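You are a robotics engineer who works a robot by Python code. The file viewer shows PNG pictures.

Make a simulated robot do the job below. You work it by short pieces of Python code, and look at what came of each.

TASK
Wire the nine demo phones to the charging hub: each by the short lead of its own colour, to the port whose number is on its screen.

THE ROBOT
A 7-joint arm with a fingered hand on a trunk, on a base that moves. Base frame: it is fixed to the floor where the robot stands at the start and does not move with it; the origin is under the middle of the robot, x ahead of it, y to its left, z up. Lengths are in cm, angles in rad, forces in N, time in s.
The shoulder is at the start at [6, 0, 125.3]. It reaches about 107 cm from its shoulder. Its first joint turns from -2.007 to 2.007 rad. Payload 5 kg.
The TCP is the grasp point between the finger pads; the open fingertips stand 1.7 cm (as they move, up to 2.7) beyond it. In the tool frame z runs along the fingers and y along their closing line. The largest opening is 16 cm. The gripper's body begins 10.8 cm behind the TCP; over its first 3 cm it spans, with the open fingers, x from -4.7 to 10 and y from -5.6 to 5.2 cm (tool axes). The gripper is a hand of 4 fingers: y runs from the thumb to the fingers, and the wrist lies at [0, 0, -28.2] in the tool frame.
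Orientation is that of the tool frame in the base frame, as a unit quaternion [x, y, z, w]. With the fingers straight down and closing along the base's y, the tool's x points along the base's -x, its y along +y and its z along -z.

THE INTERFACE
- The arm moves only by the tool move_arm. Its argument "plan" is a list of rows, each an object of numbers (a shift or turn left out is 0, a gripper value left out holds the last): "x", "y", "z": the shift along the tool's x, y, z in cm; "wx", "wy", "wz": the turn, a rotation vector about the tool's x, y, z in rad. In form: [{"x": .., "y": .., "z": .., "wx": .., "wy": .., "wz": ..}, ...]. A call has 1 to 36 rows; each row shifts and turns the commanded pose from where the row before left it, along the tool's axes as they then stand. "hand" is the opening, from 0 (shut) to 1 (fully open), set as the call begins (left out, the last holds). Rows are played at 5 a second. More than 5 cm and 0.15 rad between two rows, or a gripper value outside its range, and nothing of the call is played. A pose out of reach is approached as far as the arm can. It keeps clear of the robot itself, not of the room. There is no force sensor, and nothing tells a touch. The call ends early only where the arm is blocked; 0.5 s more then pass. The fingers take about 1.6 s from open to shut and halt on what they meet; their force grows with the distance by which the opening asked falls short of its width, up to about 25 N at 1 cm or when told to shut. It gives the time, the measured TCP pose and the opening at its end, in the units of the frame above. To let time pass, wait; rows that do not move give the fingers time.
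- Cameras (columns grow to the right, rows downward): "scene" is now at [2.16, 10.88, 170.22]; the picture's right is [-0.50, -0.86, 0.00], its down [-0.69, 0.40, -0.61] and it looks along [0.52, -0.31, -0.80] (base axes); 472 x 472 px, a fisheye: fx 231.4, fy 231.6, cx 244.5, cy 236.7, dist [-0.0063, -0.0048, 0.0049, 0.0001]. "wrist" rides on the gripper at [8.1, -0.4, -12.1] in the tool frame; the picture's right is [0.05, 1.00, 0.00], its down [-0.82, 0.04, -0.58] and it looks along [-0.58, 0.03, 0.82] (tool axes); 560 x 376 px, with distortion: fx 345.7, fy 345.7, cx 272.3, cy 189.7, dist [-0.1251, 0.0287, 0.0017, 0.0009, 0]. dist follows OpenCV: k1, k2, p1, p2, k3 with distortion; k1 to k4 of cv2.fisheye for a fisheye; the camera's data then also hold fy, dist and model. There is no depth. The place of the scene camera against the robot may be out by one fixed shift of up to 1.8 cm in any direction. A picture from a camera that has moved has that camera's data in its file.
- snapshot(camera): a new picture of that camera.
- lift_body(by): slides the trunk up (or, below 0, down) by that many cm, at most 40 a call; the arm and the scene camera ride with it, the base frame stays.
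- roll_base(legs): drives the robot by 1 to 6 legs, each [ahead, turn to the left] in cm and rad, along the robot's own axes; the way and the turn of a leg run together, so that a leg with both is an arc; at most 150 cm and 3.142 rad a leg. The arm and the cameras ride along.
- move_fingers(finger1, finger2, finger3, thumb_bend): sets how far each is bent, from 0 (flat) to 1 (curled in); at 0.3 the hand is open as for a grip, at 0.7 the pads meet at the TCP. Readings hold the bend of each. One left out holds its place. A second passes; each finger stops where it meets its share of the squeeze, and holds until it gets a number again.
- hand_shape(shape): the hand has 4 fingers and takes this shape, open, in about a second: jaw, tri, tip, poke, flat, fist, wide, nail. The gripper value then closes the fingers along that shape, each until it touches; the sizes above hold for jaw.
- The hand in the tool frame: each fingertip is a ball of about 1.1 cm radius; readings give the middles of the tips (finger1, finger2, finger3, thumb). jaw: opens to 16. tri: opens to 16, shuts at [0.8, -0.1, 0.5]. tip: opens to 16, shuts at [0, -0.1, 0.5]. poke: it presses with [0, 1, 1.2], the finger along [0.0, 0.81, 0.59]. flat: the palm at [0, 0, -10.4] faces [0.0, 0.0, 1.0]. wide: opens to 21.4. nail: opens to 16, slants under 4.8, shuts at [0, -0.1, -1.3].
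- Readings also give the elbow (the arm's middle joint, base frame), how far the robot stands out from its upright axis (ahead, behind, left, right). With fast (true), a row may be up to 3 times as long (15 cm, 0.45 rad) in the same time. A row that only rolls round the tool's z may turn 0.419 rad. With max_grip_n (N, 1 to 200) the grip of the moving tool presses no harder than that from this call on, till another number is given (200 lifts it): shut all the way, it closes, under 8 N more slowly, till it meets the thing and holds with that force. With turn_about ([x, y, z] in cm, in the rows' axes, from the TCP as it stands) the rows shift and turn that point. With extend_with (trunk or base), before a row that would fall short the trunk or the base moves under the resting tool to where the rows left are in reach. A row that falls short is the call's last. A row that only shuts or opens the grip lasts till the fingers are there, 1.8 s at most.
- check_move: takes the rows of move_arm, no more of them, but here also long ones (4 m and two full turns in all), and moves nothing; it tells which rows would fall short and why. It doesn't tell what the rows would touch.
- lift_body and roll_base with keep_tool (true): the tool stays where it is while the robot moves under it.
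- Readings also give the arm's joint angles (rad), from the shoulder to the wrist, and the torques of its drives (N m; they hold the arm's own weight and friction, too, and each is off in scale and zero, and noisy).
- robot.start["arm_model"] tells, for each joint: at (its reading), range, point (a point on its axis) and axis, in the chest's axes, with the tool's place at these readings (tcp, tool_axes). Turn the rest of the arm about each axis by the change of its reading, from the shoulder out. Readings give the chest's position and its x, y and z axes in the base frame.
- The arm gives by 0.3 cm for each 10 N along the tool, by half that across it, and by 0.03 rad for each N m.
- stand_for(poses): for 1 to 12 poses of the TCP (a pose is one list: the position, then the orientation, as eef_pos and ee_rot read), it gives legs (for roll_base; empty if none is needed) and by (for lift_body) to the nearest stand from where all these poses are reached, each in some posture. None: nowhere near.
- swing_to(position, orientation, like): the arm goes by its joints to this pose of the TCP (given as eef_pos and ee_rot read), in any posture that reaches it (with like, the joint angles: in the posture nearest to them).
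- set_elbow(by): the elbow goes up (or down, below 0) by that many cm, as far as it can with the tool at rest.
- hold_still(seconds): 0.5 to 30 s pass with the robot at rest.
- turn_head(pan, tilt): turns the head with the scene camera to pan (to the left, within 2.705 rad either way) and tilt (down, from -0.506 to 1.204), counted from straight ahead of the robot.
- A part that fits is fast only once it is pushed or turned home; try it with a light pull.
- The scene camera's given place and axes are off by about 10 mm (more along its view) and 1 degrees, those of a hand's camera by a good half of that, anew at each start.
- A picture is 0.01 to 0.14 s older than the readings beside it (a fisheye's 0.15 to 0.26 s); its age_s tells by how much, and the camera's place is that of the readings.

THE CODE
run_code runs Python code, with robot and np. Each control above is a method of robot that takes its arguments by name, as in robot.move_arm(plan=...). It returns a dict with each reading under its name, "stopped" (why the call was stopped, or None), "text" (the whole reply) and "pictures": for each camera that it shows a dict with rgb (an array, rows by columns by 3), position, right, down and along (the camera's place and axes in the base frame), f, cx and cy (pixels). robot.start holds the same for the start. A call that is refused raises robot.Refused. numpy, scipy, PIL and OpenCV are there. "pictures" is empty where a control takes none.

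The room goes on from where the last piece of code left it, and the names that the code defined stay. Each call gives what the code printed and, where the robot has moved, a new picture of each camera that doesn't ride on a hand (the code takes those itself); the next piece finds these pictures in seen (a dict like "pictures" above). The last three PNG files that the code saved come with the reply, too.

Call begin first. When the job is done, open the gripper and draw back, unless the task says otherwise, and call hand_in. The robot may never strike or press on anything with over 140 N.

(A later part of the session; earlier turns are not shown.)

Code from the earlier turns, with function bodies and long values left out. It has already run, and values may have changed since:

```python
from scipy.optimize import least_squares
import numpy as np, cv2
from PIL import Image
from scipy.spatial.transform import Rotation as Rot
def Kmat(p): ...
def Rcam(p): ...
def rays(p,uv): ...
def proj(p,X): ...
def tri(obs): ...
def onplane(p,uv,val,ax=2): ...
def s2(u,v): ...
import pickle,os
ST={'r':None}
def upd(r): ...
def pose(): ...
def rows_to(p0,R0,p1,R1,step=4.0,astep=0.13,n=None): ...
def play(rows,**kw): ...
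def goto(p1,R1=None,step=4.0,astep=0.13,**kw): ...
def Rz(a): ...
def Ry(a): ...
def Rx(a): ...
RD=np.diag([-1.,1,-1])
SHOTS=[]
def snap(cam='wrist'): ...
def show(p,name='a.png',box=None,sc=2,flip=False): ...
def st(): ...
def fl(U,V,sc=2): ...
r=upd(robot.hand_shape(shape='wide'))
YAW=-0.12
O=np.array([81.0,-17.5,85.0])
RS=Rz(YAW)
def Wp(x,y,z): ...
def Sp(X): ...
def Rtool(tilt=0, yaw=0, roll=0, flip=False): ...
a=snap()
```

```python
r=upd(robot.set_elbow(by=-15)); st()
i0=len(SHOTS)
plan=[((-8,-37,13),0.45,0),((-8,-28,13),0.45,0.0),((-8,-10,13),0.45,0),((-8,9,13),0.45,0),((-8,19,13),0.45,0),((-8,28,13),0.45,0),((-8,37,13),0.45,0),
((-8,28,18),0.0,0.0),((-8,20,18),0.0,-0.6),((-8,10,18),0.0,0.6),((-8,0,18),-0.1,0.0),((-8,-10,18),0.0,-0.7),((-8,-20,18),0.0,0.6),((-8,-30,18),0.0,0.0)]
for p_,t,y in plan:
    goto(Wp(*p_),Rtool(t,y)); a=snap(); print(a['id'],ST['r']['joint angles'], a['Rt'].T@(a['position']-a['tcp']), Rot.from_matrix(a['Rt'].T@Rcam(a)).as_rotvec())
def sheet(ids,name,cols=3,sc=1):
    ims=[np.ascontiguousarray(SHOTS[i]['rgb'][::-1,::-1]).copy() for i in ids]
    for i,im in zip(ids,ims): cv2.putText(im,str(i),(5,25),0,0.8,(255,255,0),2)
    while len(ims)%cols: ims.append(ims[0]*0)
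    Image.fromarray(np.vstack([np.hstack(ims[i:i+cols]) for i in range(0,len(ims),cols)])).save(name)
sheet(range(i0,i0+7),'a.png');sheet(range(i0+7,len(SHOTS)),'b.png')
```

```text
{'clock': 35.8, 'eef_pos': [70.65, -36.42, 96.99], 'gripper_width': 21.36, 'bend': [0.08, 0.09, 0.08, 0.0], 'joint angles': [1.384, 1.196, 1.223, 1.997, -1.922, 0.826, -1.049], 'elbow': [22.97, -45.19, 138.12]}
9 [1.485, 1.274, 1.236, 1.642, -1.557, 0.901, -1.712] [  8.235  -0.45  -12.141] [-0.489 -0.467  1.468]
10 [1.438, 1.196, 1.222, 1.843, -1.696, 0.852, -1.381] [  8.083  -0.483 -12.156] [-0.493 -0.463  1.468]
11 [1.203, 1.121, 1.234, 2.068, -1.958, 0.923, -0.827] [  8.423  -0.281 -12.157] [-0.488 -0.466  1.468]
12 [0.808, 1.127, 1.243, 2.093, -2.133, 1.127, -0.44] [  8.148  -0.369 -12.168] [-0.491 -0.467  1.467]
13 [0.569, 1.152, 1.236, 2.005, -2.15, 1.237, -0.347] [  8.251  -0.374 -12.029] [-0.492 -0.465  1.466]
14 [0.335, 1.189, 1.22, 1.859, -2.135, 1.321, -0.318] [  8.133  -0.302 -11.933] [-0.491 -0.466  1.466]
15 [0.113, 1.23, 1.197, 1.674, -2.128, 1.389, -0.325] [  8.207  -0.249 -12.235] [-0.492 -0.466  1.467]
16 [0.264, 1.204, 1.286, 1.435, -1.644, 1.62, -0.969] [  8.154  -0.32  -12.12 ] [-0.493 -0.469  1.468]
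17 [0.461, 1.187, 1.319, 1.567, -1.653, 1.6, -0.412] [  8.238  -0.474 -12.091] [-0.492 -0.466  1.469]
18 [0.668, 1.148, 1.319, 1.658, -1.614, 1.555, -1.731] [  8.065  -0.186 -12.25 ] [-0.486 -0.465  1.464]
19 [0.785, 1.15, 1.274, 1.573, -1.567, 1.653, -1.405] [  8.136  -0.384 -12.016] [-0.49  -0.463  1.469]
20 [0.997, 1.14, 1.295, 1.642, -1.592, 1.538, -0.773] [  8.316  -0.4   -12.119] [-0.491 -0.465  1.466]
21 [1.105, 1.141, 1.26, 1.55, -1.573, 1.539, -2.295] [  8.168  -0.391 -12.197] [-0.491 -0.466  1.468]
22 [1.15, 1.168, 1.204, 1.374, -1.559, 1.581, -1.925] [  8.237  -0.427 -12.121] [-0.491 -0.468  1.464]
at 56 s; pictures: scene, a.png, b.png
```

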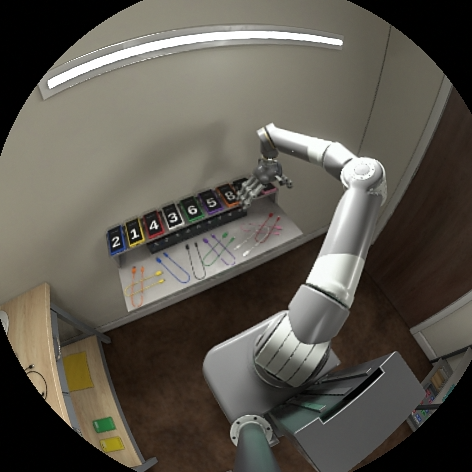

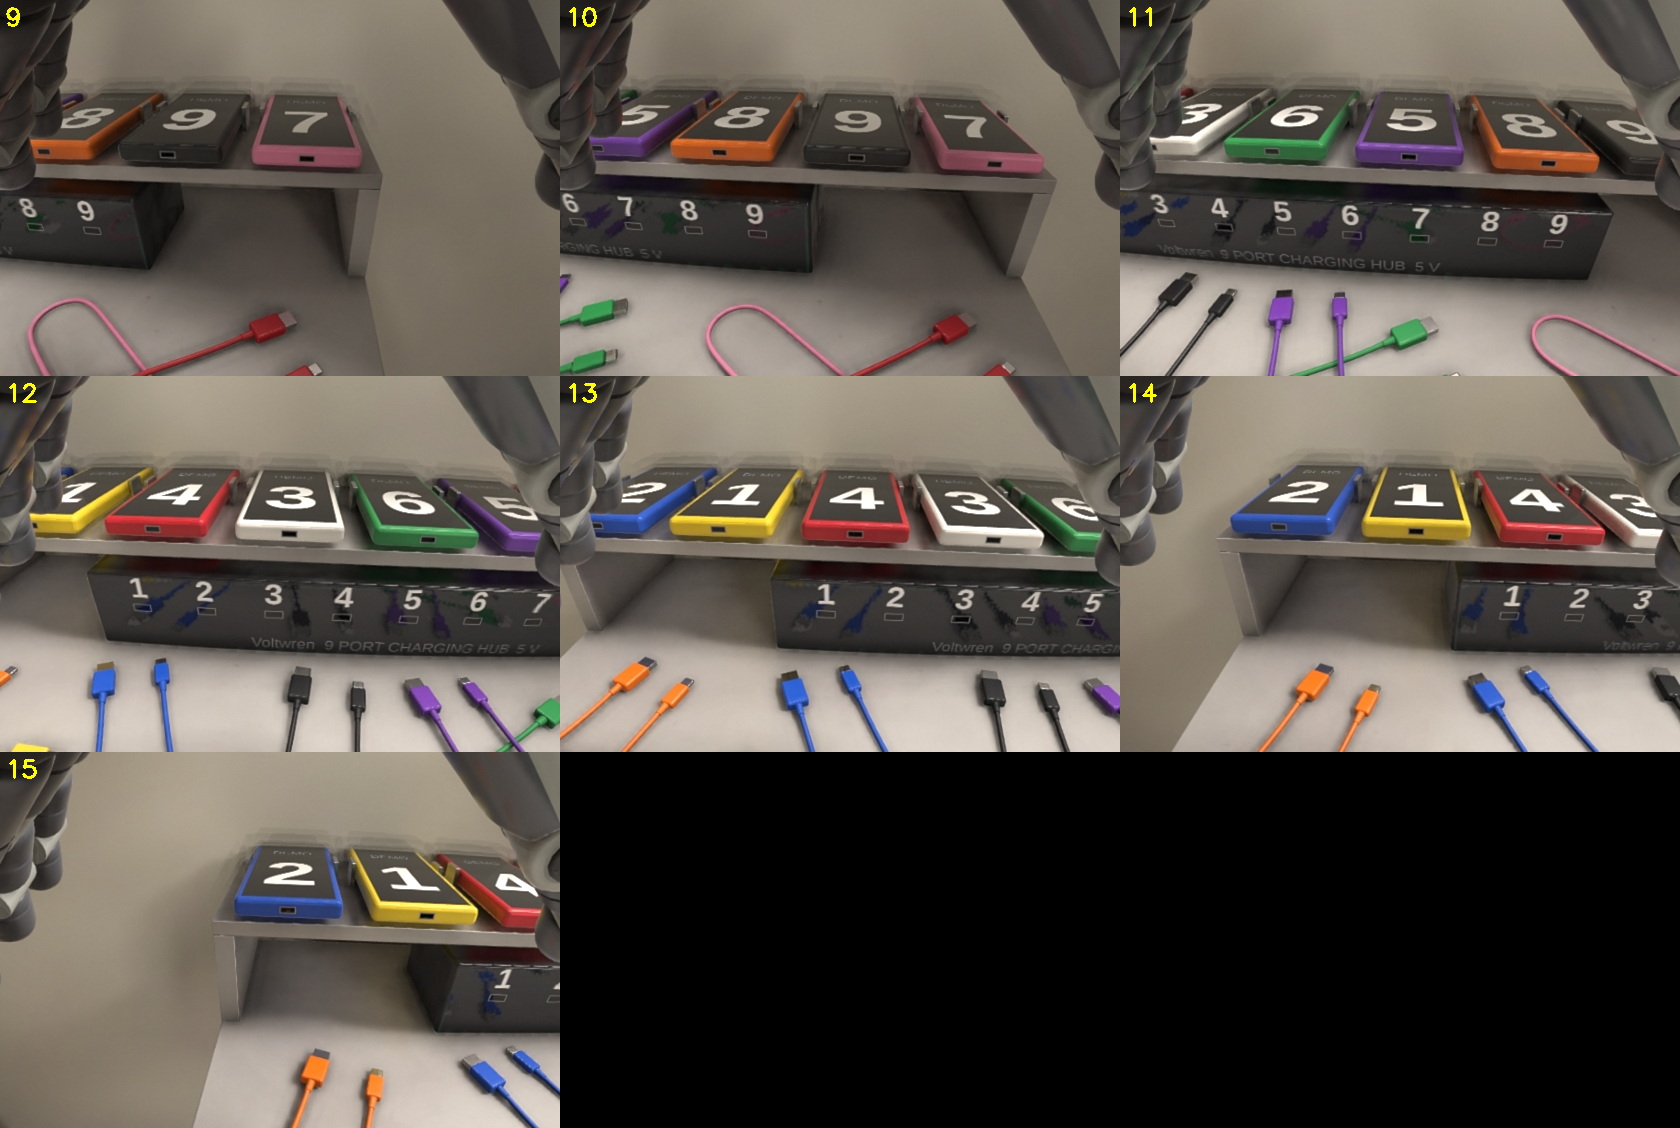

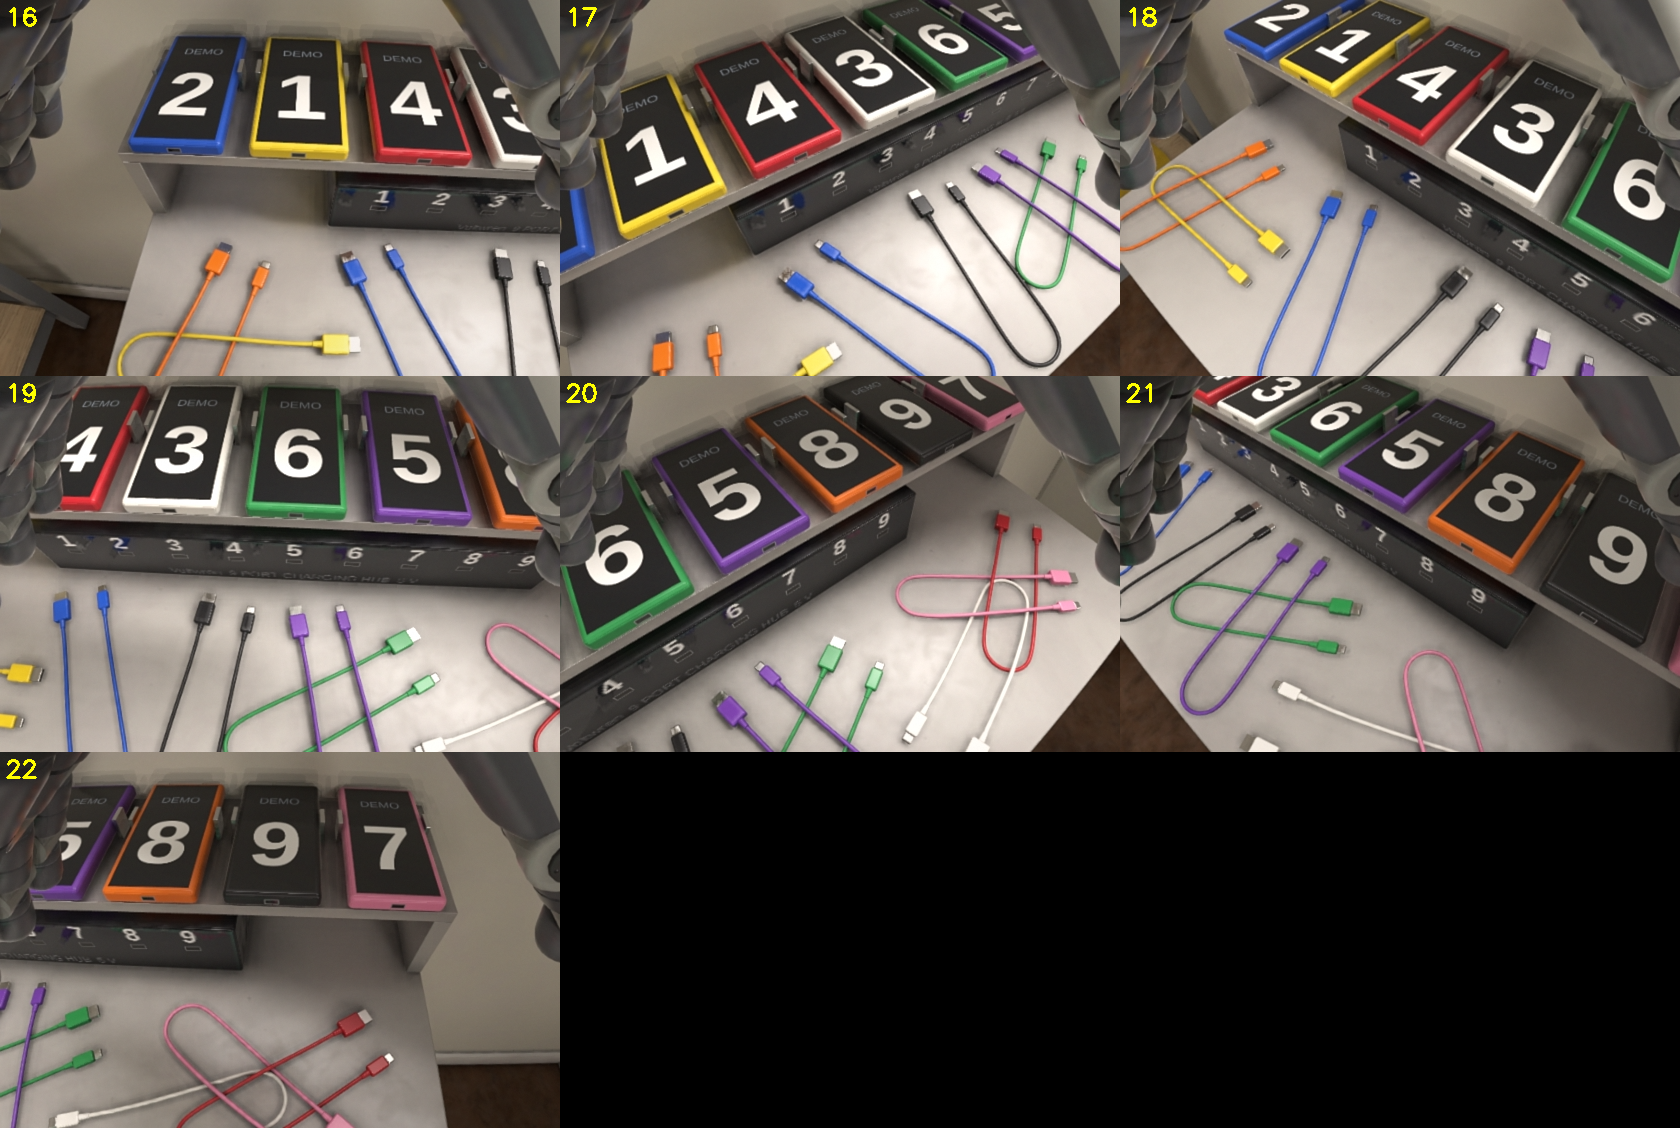

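```python
lib='''
def patch(p,C,U,V,w,h,res,gray=True):
    nu,nv=int(round(w/res))|1,int(round(h/res))|1
    a=(np.arange(nu)-nu//2)*res;b=(np.arange(nv)-nv//2)*res
    X=C+a[None,:,None]*U+b[:,None,None]*V
    uv=fproj(p,X.reshape(-1,3)).reshape(nv,nu,2).astype(np.float32)
    im=p['rgb']
    out=cv2.remap(im,uv[...,0],uv[...,1],cv2.INTER_CUBIC,borderMode=cv2.BORDER_CONSTANT)
    ok=(uv[...,0].min()>1)&(uv[...,0].max()<im.shape[1]-2)&(uv[...,1].min()>1)&(uv[...,1].max()<im.shape[0]-2)
    if gray: out=out.astype(np.float32).min(axis=2)
    return out,ok
def fproj(p,X):
    if p['model']=='fisheye': return proj(p,X)
    c=(np.array(X,float).reshape(-1,3)-p['position'])@Rcam(p)
    z=np.maximum(c[:,2],1e-3);x=c[:,0]/z;y=c[:,1]/z;r2=x*x+y*y
    k1,k2,p1,p2,k3=p['dist'];f=1+k1*r2+k2*r2*r2
    xd=x*f+2*p1*x*y+p2*(r2+2*x*x);yd=y*f+p1*(r2+2*y*y)+2*p2*x*y
    return np.c_[p['f']*xd+p['cx'],p['fy']*yd+p['cy']]
def subpix(m):
    j,i=np.unravel_index(np.argmax(m),m.shape);v=m[j,i]
    if not(0<i<m.shape[1]-1 and 0<j<m.shape[0]-1): return None
    dx=0.5*(m[j,i-1]-m[j,i+1])/(m[j,i-1]-2*v+m[j,i+1]-1e-12);dy=0.5*(m[j-1,i]-m[j+1,i])/(m[j-1,i]-2*v+m[j+1,i]-1e-12)
    return i+dx-m.shape[1]//2,j+dy-m.shape[0]//2,v
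def corr(p,he):
    q=dict(p);R=Rcam(p)
    q['position']=p['position']+R@he[:3]
    R2=R@Rot.from_rotvec(he[3:6]).as_matrix()
    q['right'],q['down'],q['along']=R2.T
    return q
'''
open('lib2.py','w').write(lib); exec(lib)
ex,ey,ez=RS.T
HE=np.zeros(6)
ids=[6,7,8]+list(range(9,23))
# rough orthophotos
def ortho(i,C,U,V,w,h,res): return patch(corr(SHOTS[i],HE),C,U,V,w,h,res,False)[0]
Image.fromarray(np.vstack([ortho(i,Wp(0,0,7),-ey,-ez,90,14,0.06) for i in (7,8,9,13,15)])).save('a.png')
Image.fromarray(np.vstack([ortho(i,Wp(7,0,11.6),-ey,-ex,90,20,0.06) for i in (16,19,22,7)])).save('b.png')
```

```text
at 56 s; pictures: a.png, b.png
```

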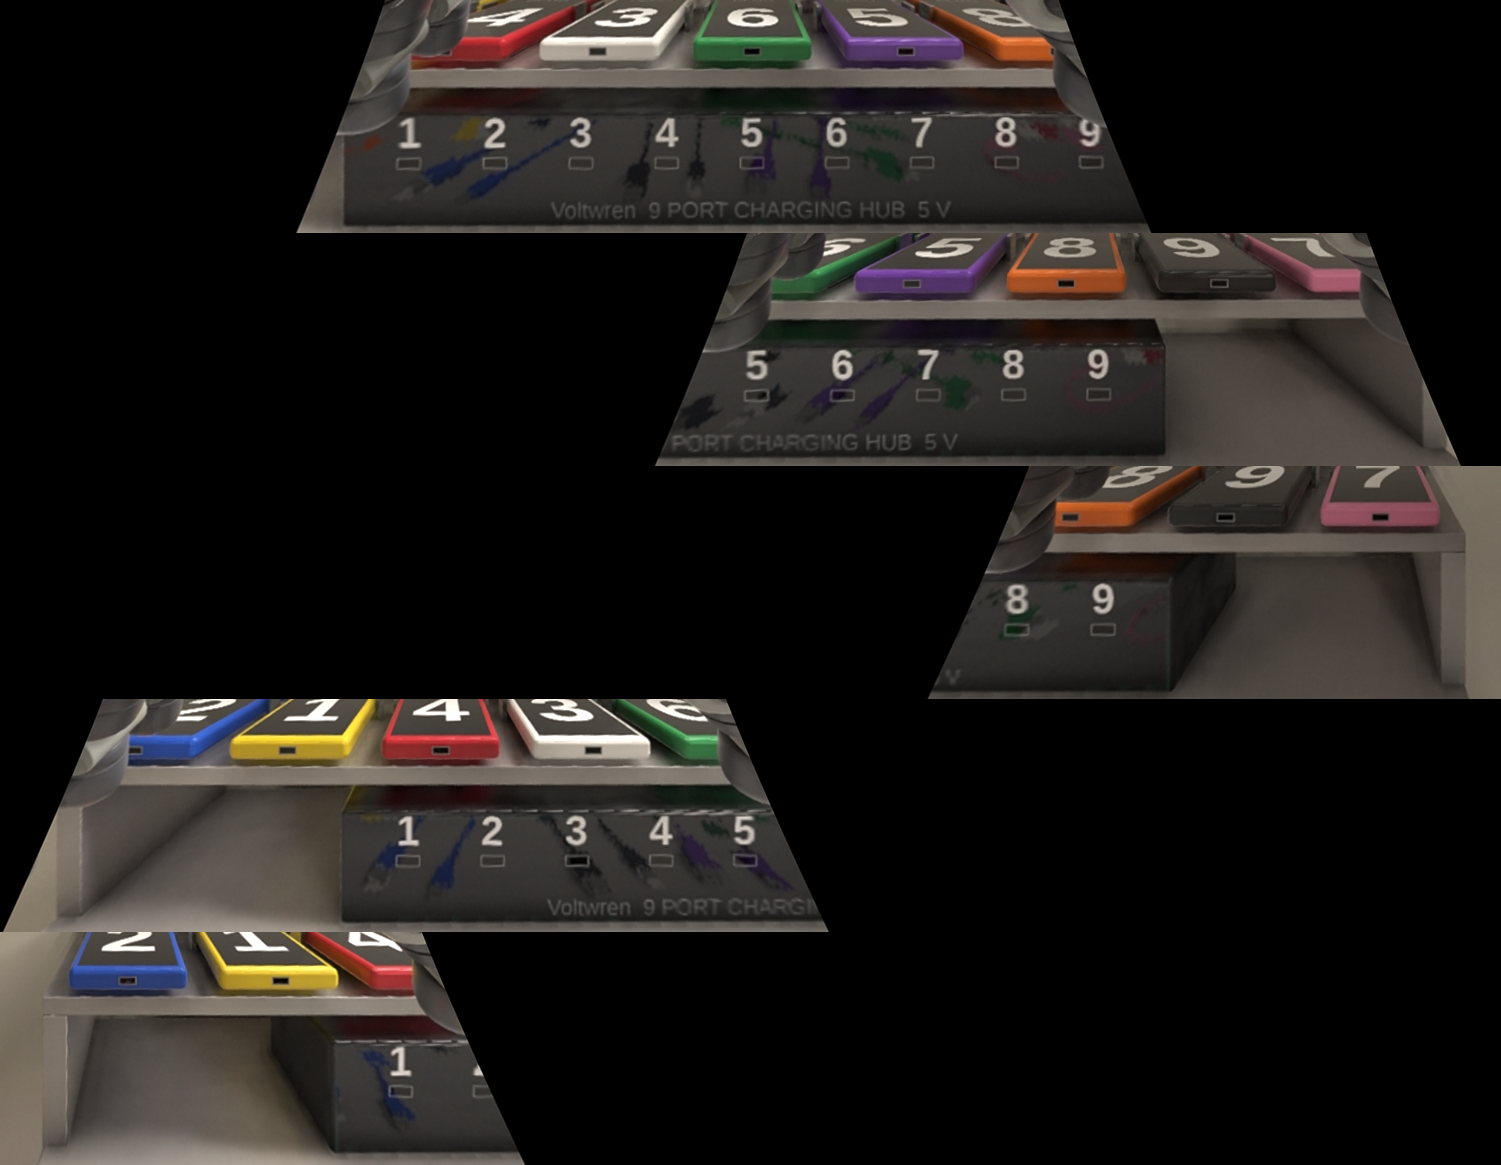

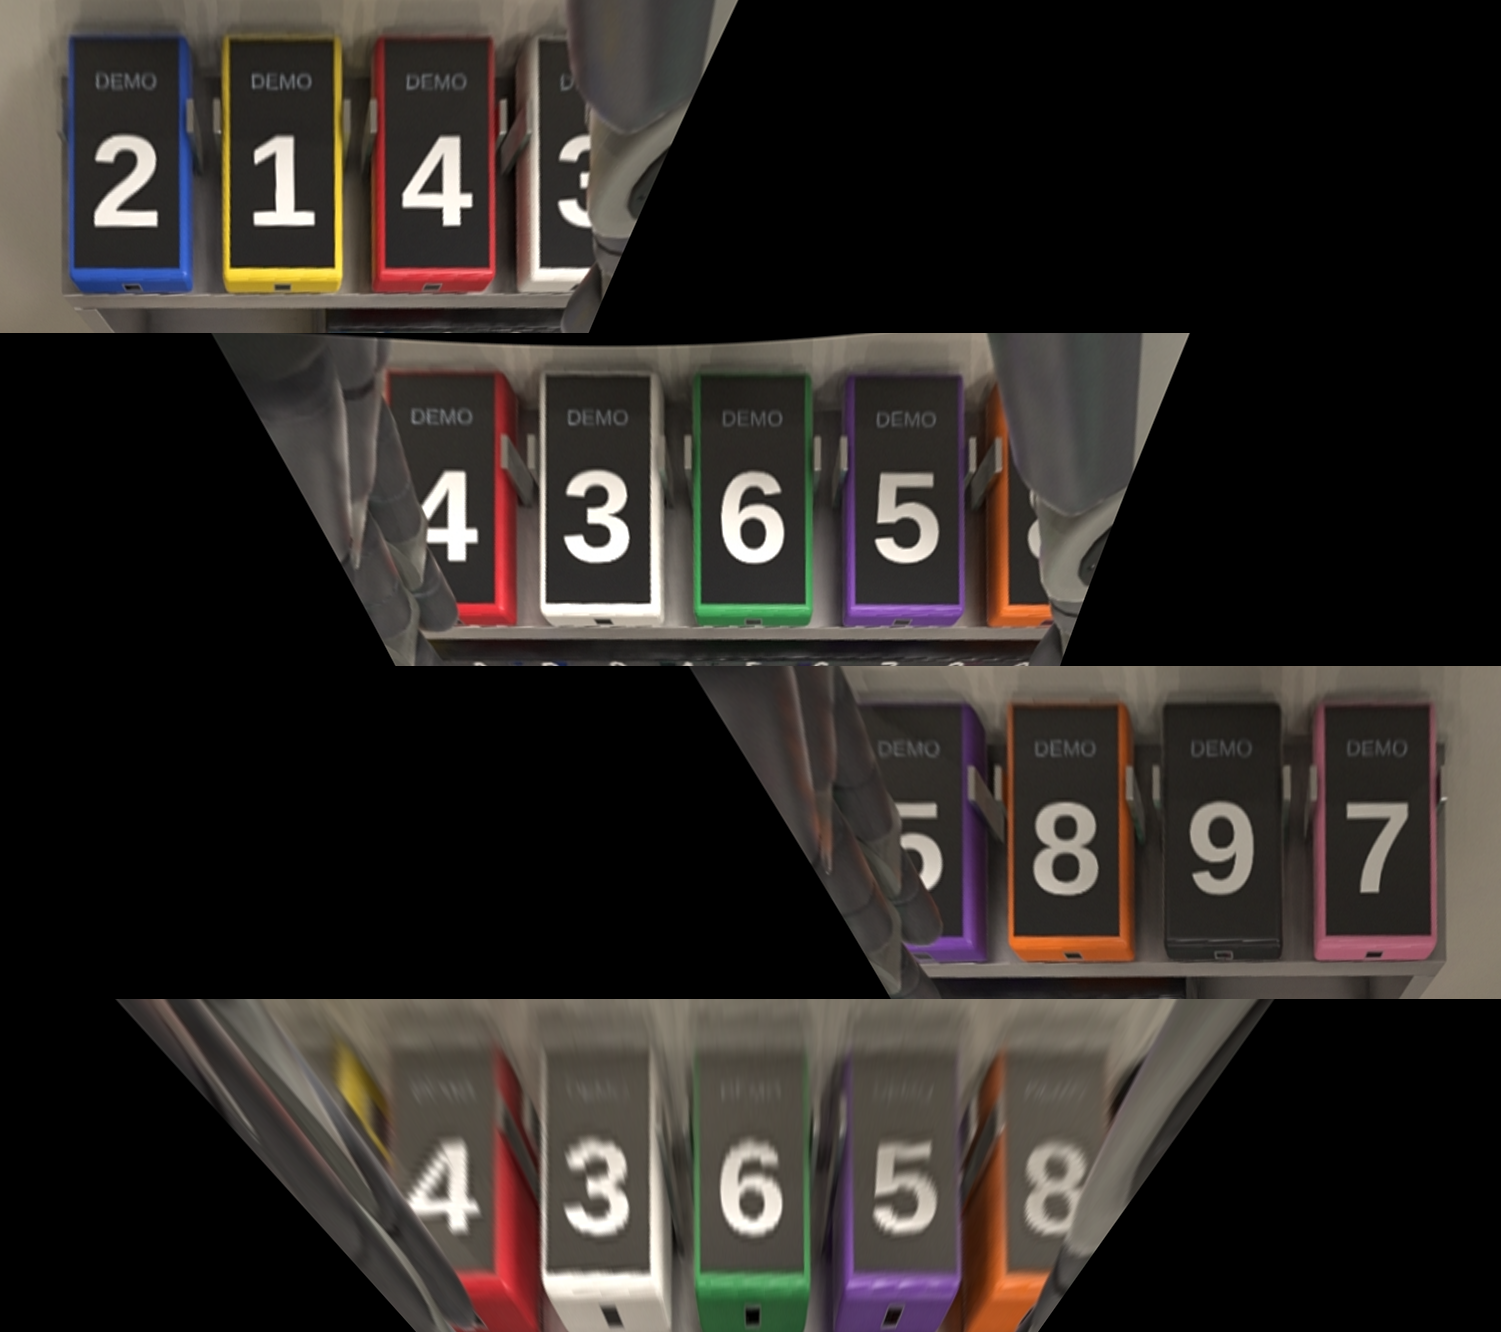

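```python
LM={}
PHN=[2,1,4,3,6,5,8,9,7]; PHC=['blue','yellow','red','white','green','purple','orange','black','pink']
refP=[16,16,16,19,19,19,22,22,22]; refH=[13,13,12,7,7,7,11,8,8]
for k in range(9):
    LM['D%d'%k]=dict(X=Wp(6,(4-k)*9.38,11.6),U=-ey,V=-ex,w=4.8,h=6.2,res=0.08,ref=refP[k],s=1.0)
    LM['N%d'%k]=dict(X=Wp(0,(4-k)*5.13,6.0),U=-ey,V=-ez,w=2.0,h=2.2,res=0.05,ref=refH[k],s=0.9)
    LM['H%d'%k]=dict(X=Wp(0,(4-k)*5.13,4.25),U=-ey,V=-ez,w=2.0,h=1.2,res=0.04,ref=None,s=0.6,rim=(1.40,0.64))
    LM['P%d'%k]=dict(X=Wp(0.3,(4-k)*9.38,10.85),U=-ey,V=-ez,w=1.4,h=0.8,res=0.03,ref=None,s=0.6,rim=(0.95,0.42))
def rimtpl(L):
    nu,nv=int(round(L['w']/L['res']))|1,int(round(L['h']/L['res']))|1
    a=np.abs(np.arange(nu)-nu//2)*L['res'];b=np.abs(np.arange(nv)-nv//2)*L['res']
    d=np.maximum(a[None]-L['rim'][0]/2,b[:,None]-L['rim'][1]/2)
    return d
def tpl(name,L):
    if name[0]=='H':
        d=rimtpl(L); return np.exp(-d**2/2/0.06**2).astype(np.float32)
    if name[0]=='P':
        d=rimtpl(L)
        k=int(name[1])
        if k==7: return np.exp(-(d-0.04)**2/2/0.05**2).astype(np.float32)
        if k==3: return (1/(1+np.exp(-d/0.03))).astype(np.float32)
        return (0.5/(1+np.exp(-d/0.03))+0.5*np.exp(-(d-0.04)**2/2/0.05**2)).astype(np.float32)
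    return L['T']
def chan(name,im):
    im=im.astype(np.float32)
    if name[0]=='P': return im.mean(2)
    return im.min(2)
for n,L in LM.items():
    if L['ref'] is not None:
        L['T']=chan(n,patch(corr(SHOTS[L['ref']],HE),L['X'],L['U'],L['V'],L['w'],L['h'],L['res'],False)[0])
def match(q,n,s=None,thr=0.7):
    L=LM[n]; s=s or L['s']
    c=(L['X']-q['position'])@Rcam(q)
    if c[2]<3 or np.hypot(c[0],c[1])/c[2]>1.05: return None
    nrm=np.cross(L['U'],L['V']); v=(L['X']-q['position']); dist=np.linalg.norm(v); cs=abs(nrm@v)/dist
    if cs<0.3: return None
    m=int(round(s/L['res']))
    T=tpl(n,L)
    im,ok=patch(q,L['X'],L['U'],L['V'],(T.shape[1]+2*m)*L['res'],(T.shape[0]+2*m)*L['res'],L['res'],False)
    if not ok: return None
    r=subpix(cv2.matchTemplate(chan(n,im),T,cv2.TM_CCOEFF_NORMED))
    if r is None or r[2]<thr: return None
    return fproj(q,L['X']+L['res']*(r[0]*L['U']+r[1]*L['V']))[0],r[2]
def collect(ids,s=None):
    obs=[]
    for i in ids:
        q=corr(SHOTS[i],HE)
        for n in LM:
            r=match(q,n,s,0.85 if n[0] in 'DN' else 0.7)
            if r: obs.append((i,n,r[0],r[1]))
    return obs
def BA(obs,free=False,sp=0.05,sr=0.002):
    global HE
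    names=sorted({o[1] for o in obs if sum(1 for z in obs if z[1]==o[1])>=2}); ii=sorted({o[0] for o in obs})
    obs=[o for o in obs if o[1] in names]
    by={i:([names.index(o[1]) for o in obs if o[0]==i],np.array([o[2] for o in obs if o[0]==i])) for i in ii}
    x0=np.r_[HE,np.concatenate([LM[n]['X'] for n in names]),np.zeros(6*len(ii) if free else 0)]
    N=6+3*len(names)
    def f(x):
        X=x[6:N].reshape(-1,3);res=[]
        for j,i in enumerate(ii):
            he=x[:6]+(x[N+6*j:N+6*j+6] if free else 0)
            res.append((fproj(corr(SHOTS[i],he),X[by[i][0]])-by[i][1]).ravel()/0.25)
        res.append(x[:6]/np.array([.5,.5,.5,.01,.01,.01]))
        if free: res.append((x[N:].reshape(-1,6)/np.array([sp]*3+[sr]*3)).ravel())
        return np.concatenate(res)
    r=least_squares(f,x0,loss='soft_l1',x_scale='jac')
    HE=r.x[:6].copy()
    for j,n in enumerate(names): LM[n]['X']=r.x[6+3*j:9+3*j].copy()
    e=r.fun[:2*len(obs)]*0.25
    cov=np.linalg.inv(r.jac.T@r.jac)
    print('HE',HE[:3],HE[3:]*1000,'sd',np.sqrt(np.diag(cov))[:6],'rms',e.std(),'med',np.median(abs(e)),len(obs))
    return r,ii,N
obs=collect(ids); BA(obs)
for n,L in LM.items():
    if L['ref'] is not None:
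        L['T']=chan(n,patch(corr(SHOTS[L['ref']],HE),L['X'],L['U'],L['V'],L['w'],L['h'],L['res'],False)[0])
obs=collect(ids,0.5); BA(obs)
r,ii,N=BA(obs,True,0.1,0.003)
print(r.x[N:].reshape(-1,6)*[1,1,1,1000,1000,1000])
for n in sorted(LM): print(n,Sp(LM[n]['X']),sum(1 for o in obs if o[1]==n))
```

```text
HE [-0.188  0.161 -0.038] [ 3.79  -6.703  2.913] sd [0.027 0.051 0.017 0.002 0.001 0.   ] rms 0.7922804774978633 med 0.5171122511832706 231
HE [-0.178  0.136 -0.023] [ 1.671 -7.042  2.695] sd [0.023 0.037 0.014 0.001 0.001 0.   ] rms 0.7882451437855879 med 0.49793704269531247 261
HE [-0.24  -0.025 -0.023] [-1.756 -7.331  1.747] sd [0.104 0.111 0.119 0.003 0.001 0.002] rms 0.06878185185718323 med 0.031875835629492144 261
[[ 0.084 -0.079  0.024  1.302  0.443  1.65 ]
 [-0.057  0.006  0.01  -0.151 -0.868 -0.631]
 [-0.045 -0.014 -0.023  1.015 -1.04   0.552]
 [ 0.009  0.007 -0.003 -1.046 -0.261  0.059]
 [ 0.109 -0.068  0.025 -0.439 -0.424 -1.894]
 [ 0.016  0.047  0.118 -1.091  1.368 -0.715]
 [ 0.009 -0.04   0.046 -0.3    0.013  0.227]
 [ 0.051  0.042 -0.102 -0.086 -0.738 -1.187]
 [ 0.051  0.031 -0.073  0.364 -0.037  0.415]
 [ 0.014 -0.07   0.056  0.761  0.955 -1.558]
 [-0.035 -0.024 -0.051  0.487 -0.188 -0.112]
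 [-0.014  0.017  0.011  0.67  -0.702  0.295]
 [-0.128 -0.052  0.036  0.576 -0.024  1.98 ]
 [-0.001  0.045 -0.108 -1.234 -0.489 -1.387]
 [-0.081  0.08  -0.045 -1.337  0.484  0.131]
 [ 0.031  0.033  0.033 -0.103  0.783  0.268]
 [-0.037  0.02   0.014  0.339  0.255  2.451]]
D0 [ 6.183 37.089 11.48 ] 2
D1 [ 6.136 27.601 11.494] 5
D2 [ 6.185 18.119 11.498] 8
D3 [ 6.513  9.102 11.506] 5
D4 [ 6.449 -0.457 11.511] 6
D5 [  6.509 -10.048  11.51 ] 5
D6 [  6.197 -19.323  11.514] 4
D7 [  6.193 -28.757  11.51 ] 3
D8 [  6.172 -38.094  11.506] 3
H0 [ 0.425 20.196  4.014] 7
H1 [ 0.418 14.992  4.028] 8
H2 [0.415 9.795 4.025] 9
H3 [0.405 4.59  4.032] 7
H4 [ 0.4   -0.605  4.029] 8
H5 [ 0.397 -5.807  4.025] 10
H6 [  0.384 -11.004   4.034] 10
H7 [  0.379 -16.2     4.036] 10
H8 [  0.373 -21.402   4.041] 9
N0 [ 0.462 20.2    5.816] 10
N1 [ 0.456 14.946  5.806] 9
N2 [0.449 9.909 5.66 ] 10
N3 [0.447 4.639 5.815] 10
N4 [ 0.437 -0.555  5.848] 11
N5 [ 0.432 -5.805  5.833] 10
N6 [  0.421 -10.515   5.895] 9
N7 [  0.415 -15.813   5.646] 9
N8 [  0.416 -21.126   5.693] 9
P0 [ 0.446 37.012 10.79 ] 3
P1 [ 0.448 27.604 10.787] 6
P2 [ 0.419 18.211 10.804] 7
P3 [ 0.421  8.812 10.805] 8
P4 [ 0.405 -0.596 10.812] 6
P5 [ 0.41  -9.998 10.802] 9
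P6 [  0.385 -19.389  10.817] 8
P7 [  0.374 -28.793  10.819] 4
P8 [  0.376 -38.213  10.808] 4
at 56 s; pictures: none, as the robot has not moved
```

```python
Hs=np.array([LM['H%d'%k]['X'] for k in range(9)]);Ps=np.array([LM['P%d'%k]['X'] for k in range(9)])
allp=np.vstack([Hs,Ps]); sl=np.polyfit(allp[:,1],allp[:,0],1)[0]
YAW=-np.arctan(sl); RS=Rz(YAW); ex,ey,ez=RS.T
O=np.r_[allp.mean(0)[:2],Hs[:,2].mean()-4.0]
print(YAW,O)
for k in range(9):
    LM['H%d'%k]['X']=Wp(0,(4-k)*5.2,4.0); LM['P%d'%k]['X']=Wp(0,(4-k)*9.4,Sp(Ps.mean(0))[2])
print(Sp(Ps.mean(0)))
def locate(p,s=0.5,verbose=False,it=2,sp=0.12,sr=0.003,names=None):
    """camera pose refined on the landmarks; returns corrected picture dict"""
    q=corr(p,HE); q0=q; d=np.zeros(6); n=0; e=np.zeros(1)
    for k in range(it):
        ob=[]
        for nme in (names or LM):
            r=match(q,nme,s if k==0 else 0.25,0.88 if nme[0] in 'DN' else 0.75)
            if r: ob.append((nme,r[0]))
        n=len(ob)
        if n==0: break
        X=np.array([LM[o[0]]['X'] for o in ob]);uv=np.array([o[1] for o in ob])
        f=lambda x: np.r_[(fproj(corr(q0,x),X)-uv).ravel()/0.15,x/np.array([sp]*3+[sr]*3)]
        r=least_squares(f,d,loss='soft_l1',x_scale=[.1]*3+[.003]*3); d=r.x; q=corr(q0,d); e=r.fun[:2*n]*0.15
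    q['nlm']=n;q['d']=d
    if verbose: print('loc',p['id'],n,[o[0] for o in ob],d[:3],d[3:]*1000,'rms %.2f'%e.std())
    return q
# re-take templates with refined poses
Q={i:locate(SHOTS[i],verbose=True) for i in ids}
def grid(q,C,U,V,w,h,res,step=1.0,lab=(1,2)):
    im=patch(q,C,U,V,w,h,res,False)[0].copy(); nv,nu=im.shape[:2]
    c=Sp(C);u=U@RS;v=V@RS
    for ax,vec,n_,vert in ((lab[0],u,nu,True),(lab[1],v,nv,False)):
        lo=c[ax]-n_/2*res;hi=c[ax]+n_/2*res
        for t in np.arange(np.ceil(lo/step)*step,hi,step):
            i=int(round((t-c[ax])/vec[ax]/res+n_//2))
            if vert: cv2.line(im,(i,0),(i,8),(255,255,0),1);cv2.putText(im,'%g'%round(t,2),(i-8,22),0,0.4,(255,255,0),1)
            else: cv2.line(im,(0,i),(8,i),(255,255,0),1);cv2.putText(im,'%g'%round(t,2),(10,i+4),0,0.4,(255,255,0),1)
    return im
Image.fromarray(np.hstack([grid(Q[i],Wp(0,-21,6),-ey,-ez,10,14,0.02) for i in (8,11,22)])).save('a.png')
Image.fromarray(np.vstack([grid(Q[i],Wp(-6.5,0,0.4),-ey,-ex,24,8,0.02,lab=(1,0)) for i in (19,6,7)])).save('b.png')
```

```text
-0.12108867590195878 [ 81.33  -18.144  85.029]
[ 0.005  0.005 10.775]
loc 6 25 ['N0', 'N1', 'D2', 'N2', 'H2', 'P2', 'D3', 'N3', 'H3', 'P3', 'D4', 'N4', 'H4', 'P4', 'D5', 'N5', 'H5', 'P5', 'N6', 'H6', 'P6', 'N7', 'H7', 'N8', 'H8'] [ 0.076 -0.109  0.037] [0.347 0.659 1.72 ] rms 0.13
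loc 7 19 ['N0', 'H0', 'N1', 'H1', 'N2', 'H2', 'N3', 'H3', 'P3', 'N4', 'P4', 'N5', 'H5', 'P5', 'N6', 'H6', 'N7', 'H7', 'H8'] [-0.068 -0.012  0.013] [-0.825 -0.505 -0.497] rms 0.06
loc 8 13 ['N4', 'H4', 'N5', 'H5', 'P5', 'N6', 'H6', 'P6', 'N7', 'H7', 'P7', 'N8', 'H8'] [-0.06  -0.039 -0.021] [ 0.225 -0.535  1.   ] rms 0.06
loc 9 7 ['P6', 'N7', 'P7', 'D8', 'N8', 'H8', 'P8'] [-0.017 -0.002  0.053] [-1.266  1.322 -0.118] rms 0.06
loc 10 12 ['H5', 'P5', 'N6', 'H6', 'P6', 'D7', 'N7', 'H7', 'P7', 'N8', 'H8', 'P8'] [ 0.1   -0.113  0.043] [-2.036  0.016 -2.035] rms 0.11
loc 11 17 ['N2', 'H2', 'N3', 'N4', 'H4', 'P4', 'D5', 'N5', 'H5', 'P5', 'N6', 'H6', 'P6', 'N7', 'H7', 'N8', 'H8'] [0.006 0.012 0.118] [-2.394  1.73  -0.539] rms 0.06
loc 12 16 ['N0', 'N1', 'H1', 'N2', 'H2', 'P2', 'D3', 'N3', 'P3', 'N4', 'H4', 'P4', 'N5', 'H5', 'N6', 'H6'] [-0.004 -0.053  0.051] [-0.774  0.405  0.404] rms 0.06
loc 13 13 ['N0', 'H0', 'N1', 'H1', 'P1', 'D2', 'N2', 'H2', 'P2', 'N3', 'H3', 'P3', 'N4'] [ 0.029  0.029 -0.113] [-0.846  0.025 -0.594] rms 0.07
loc 14 10 ['N0', 'H0', 'P0', 'D1', 'N1', 'H1', 'P1', 'N2', 'H2', 'P2'] [ 0.048  0.038 -0.067] [ 0.214 -0.065  1.087] rms 0.04
loc 15 5 ['D0', 'N0', 'H0', 'P0', 'P1'] [-0.025 -0.05   0.048] [ 1.31   2.165 -1.609] rms 0.05
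loc 16 10 ['D0', 'N0', 'P0', 'D1', 'N1', 'H1', 'P1', 'D2', 'N2', 'P2'] [-0.056 -0.015 -0.053] [0.623 0.433 0.096] rms 0.06
loc 17 16 ['N0', 'H0', 'D1', 'N1', 'H1', 'P1', 'D2', 'N2', 'P2', 'D3', 'N3', 'H3', 'P3', 'D4', 'N4', 'N5'] [-0.035  0.023  0.006] [ 0.789 -0.028  0.533] rms 0.09
loc 18 15 ['N0', 'D1', 'N1', 'H1', 'D2', 'N2', 'H2', 'D3', 'N3', 'H3', 'P3', 'N4', 'H4', 'N5', 'H5'] [-0.146 -0.05   0.038] [0.551 0.583 2.16 ] rms 0.06
loc 19 21 ['N0', 'N1', 'N2', 'H2', 'D3', 'N3', 'H3', 'P3', 'D4', 'N4', 'H4', 'D5', 'N5', 'H5', 'P5', 'N6', 'H6', 'N7', 'H7', 'N8', 'H8'] [-0.011  0.013 -0.105] [-2.376 -0.196 -1.412] rms 0.07
loc 20 18 ['N3', 'H3', 'D4', 'N4', 'H4', 'P4', 'D5', 'N5', 'H5', 'P5', 'D6', 'N6', 'H6', 'P6', 'D7', 'N7', 'H7', 'N8'] [-0.131  0.055 -0.037] [-2.171  2.199  0.578] rms 0.03
loc 21 16 ['N3', 'P3', 'D4', 'N4', 'D5', 'N5', 'P5', 'D6', 'N6', 'H6', 'P6', 'D7', 'N7', 'H7', 'N8', 'H8'] [0.043 0.002 0.04 ] [-1.065  0.31  -0.134] rms 0.05
loc 22 13 ['H5', 'D6', 'N6', 'H6', 'P6', 'D7', 'N7', 'H7', 'P7', 'D8', 'N8', 'H8', 'P8'] [-0.078 -0.016  0.052] [-0.872  1.685  2.418] rms 0.07
at 56 s; pictures: a.png, b.png
```

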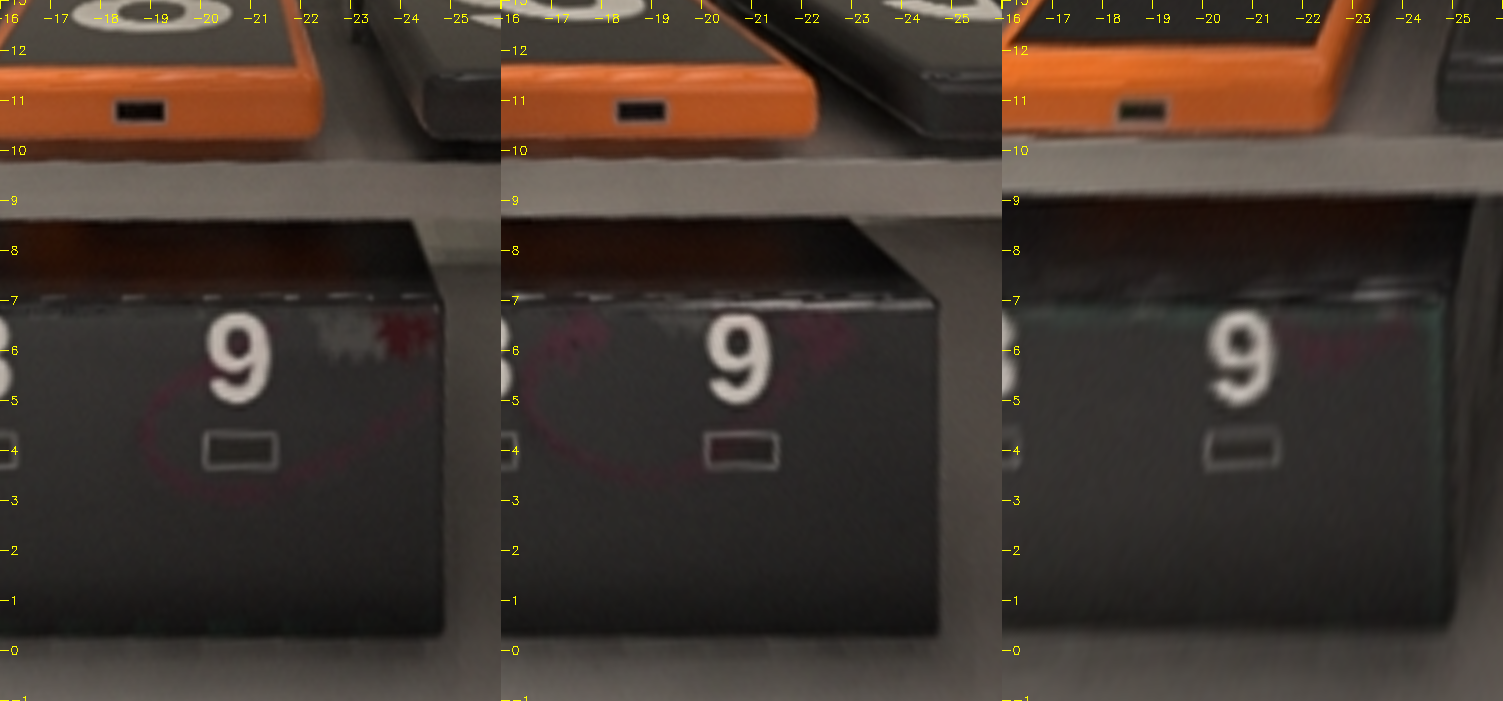

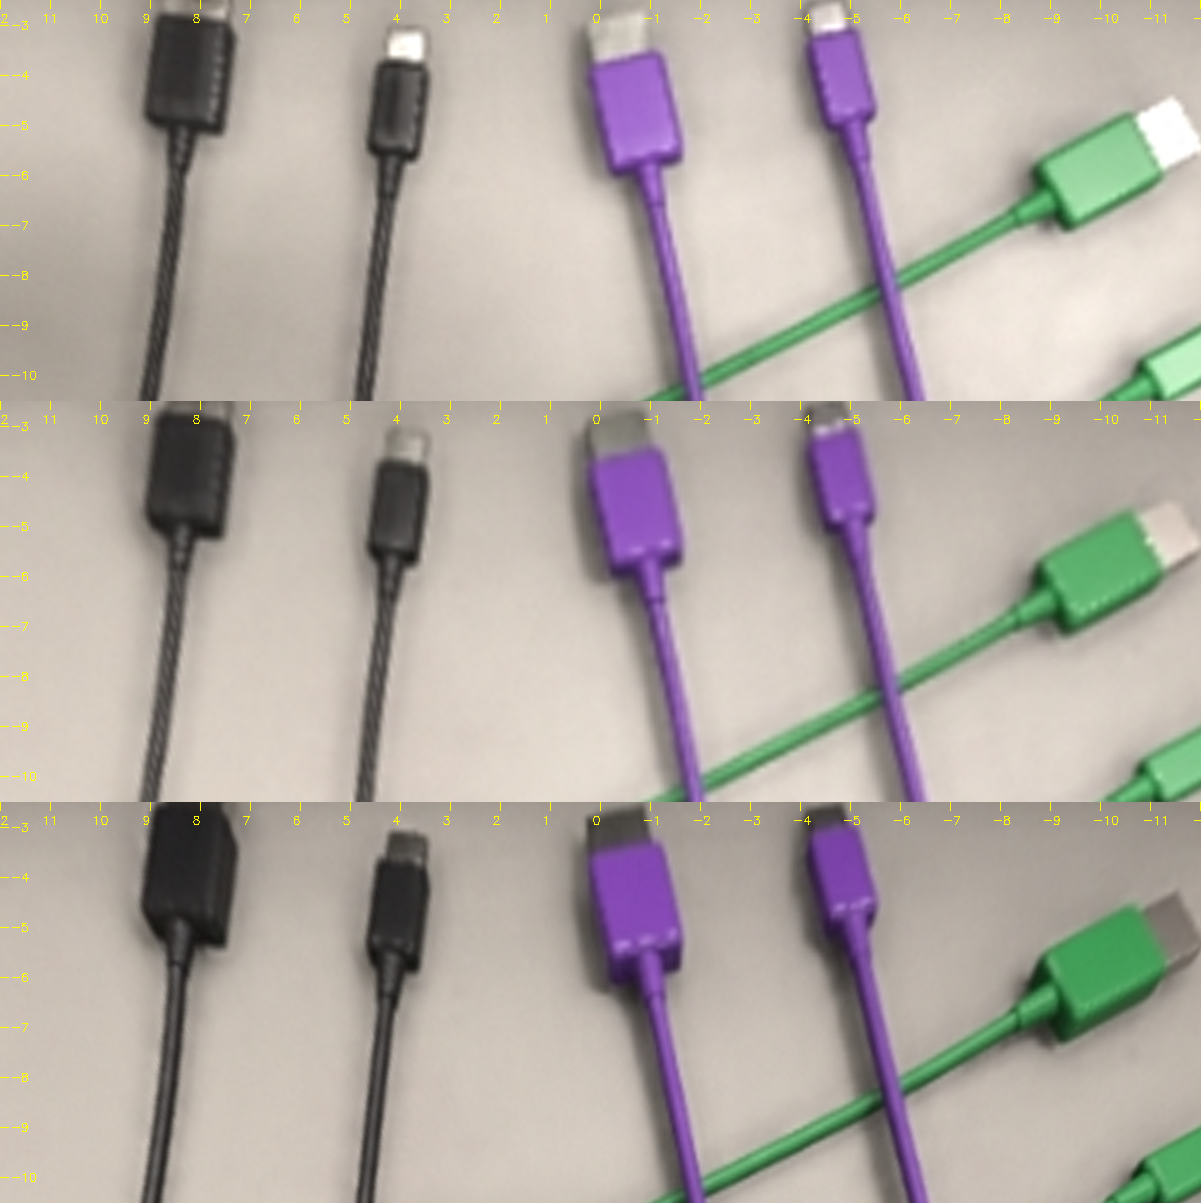

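```python
def save():
    pickle.dump(dict(LM=LM,HE=HE,O=O,YAW=YAW),open('cal.pkl','wb'))
save()
goto(Wp(-25,0,35),Rtool(0))
upd(robot.hand_shape(shape='nail')); play([{}],hand=0.095)
print(ST['r']['fingertips'],ST['r']['gripper_width'])
goto([42,2,150],Rtool(0.3)); st()
upd(robot.turn_head(pan=0.0,tilt=0.5))
a=snap('scene'); w=snap()
print(a['position'])
c=fproj(a,pose()[0])[0].astype(int); show(a,'a.png',box=(c[0]-130,max(0,c[1]-150),c[0]+130,c[1]+50),sc=4)
show(w,'b.png',flip=True)
```

```text
goto err [ 0.09 -0.33 -0.35] 0.007
[[2.99, 12.21, -1.22], [-0.02, 1.57, -1.26], [-3.01, 12.41, -1.39], [0.02, -2.2, -1.52]] 1.57
goto err [ 2.4  -3.15 -5.77] 0.057
{'clock': 65.9, 'eef_pos': [44.4, -1.15, 144.23], 'gripper_width': 1.45, 'bend': [0.02, 0.72, 0.02, 0.57], 'joint angles': [1.063, 0.89, 2.559, 1.902, -1.791, 2.571, -1.227], 'elbow': [28.85, -33.56, 152.39]}
[ 17.66   6.59 174.77]
at 67 s; pictures: scene, a.png, b.png
```

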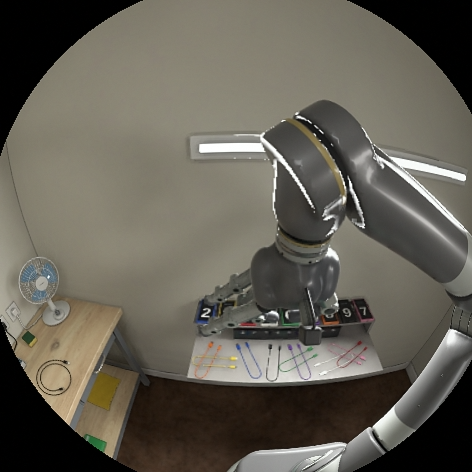

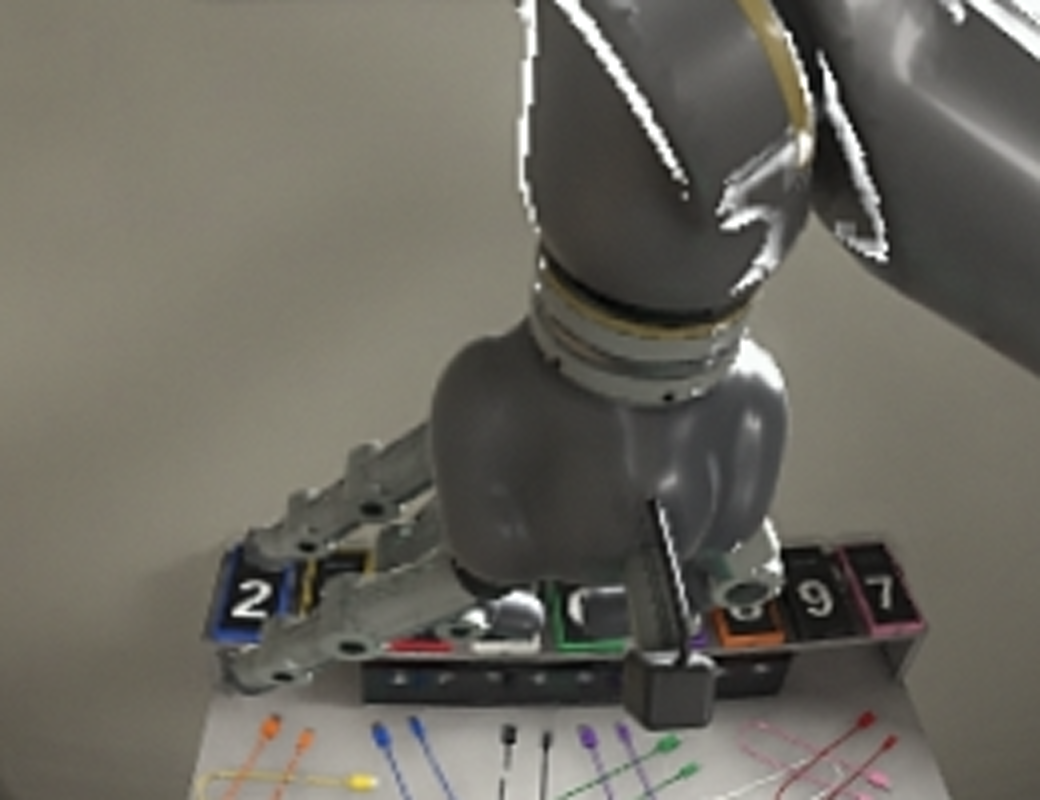

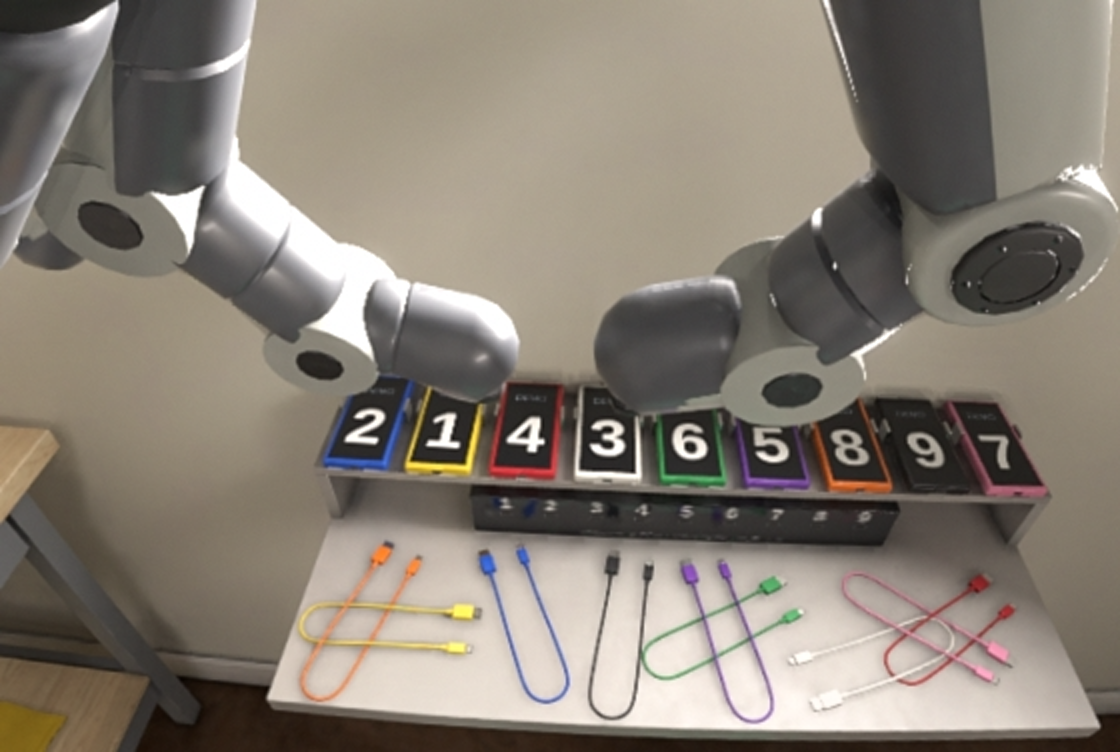

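```python
def quat(R): return Rot.from_matrix(R).as_quat().tolist()
def swing(p,R,like=None):
    kw=dict(position=list(map(float,p)),orientation=quat(R))
    if like is not None: kw['like']=like
    return upd(robot.swing_to(**kw))
def lookhand(name,sc=6,half=(90,70)):
    a=snap('scene'); p,R=pose()
    c=fproj(a,p-4*R[:,2])[0].astype(int)
    show(a,name,box=(max(0,c[0]-half[0]),max(0,c[1]-half[1]),c[0]+half[0],c[1]+half[1]),sc=sc); return a
# tool pointing left, -x side facing the head camera
hp=a['position']; T=np.array([44,12,152.])
zt=np.array([0,1,0.]); v=T-hp; v-=zt*(v@zt); xt=v/np.linalg.norm(v)
Rh=np.c_[xt,np.cross(zt,xt),zt]
goto([55,-3,142],Rtool(0.3))
try:
    swing(T,Rh); st()
    upd(robot.turn_head(pan=0.0,tilt=0.7))
    h1=lookhand('a.png')
    goto(T,Rh@Rz(np.pi/2)); st()
    h2=lookhand('b.png')
except robot.Refused as e: print(e)
```

```text
{'clock': 76.1, 'eef_pos': [44.08, 12.03, 152.02], 'gripper_width': 1.45, 'bend': [0.02, 0.72, 0.02, 0.57], 'joint angles': [1.89, 0.778, 2.232, 2.293, -1.733, -1.255, -0.681], 'elbow': [8.64, -33.53, 154.85]}
{'clock': 80.3, 'eef_pos': [43.93, 12.01, 151.85], 'gripper_width': 1.45, 'bend': [0.02, 0.72, 0.02, 0.57], 'joint angles': [1.747, 0.918, 2.218, 2.293, -1.936, -1.079, 0.953], 'elbow': [11.16, -38.03, 150.62]}
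at 80 s; pictures: scene, a.png, b.png
```

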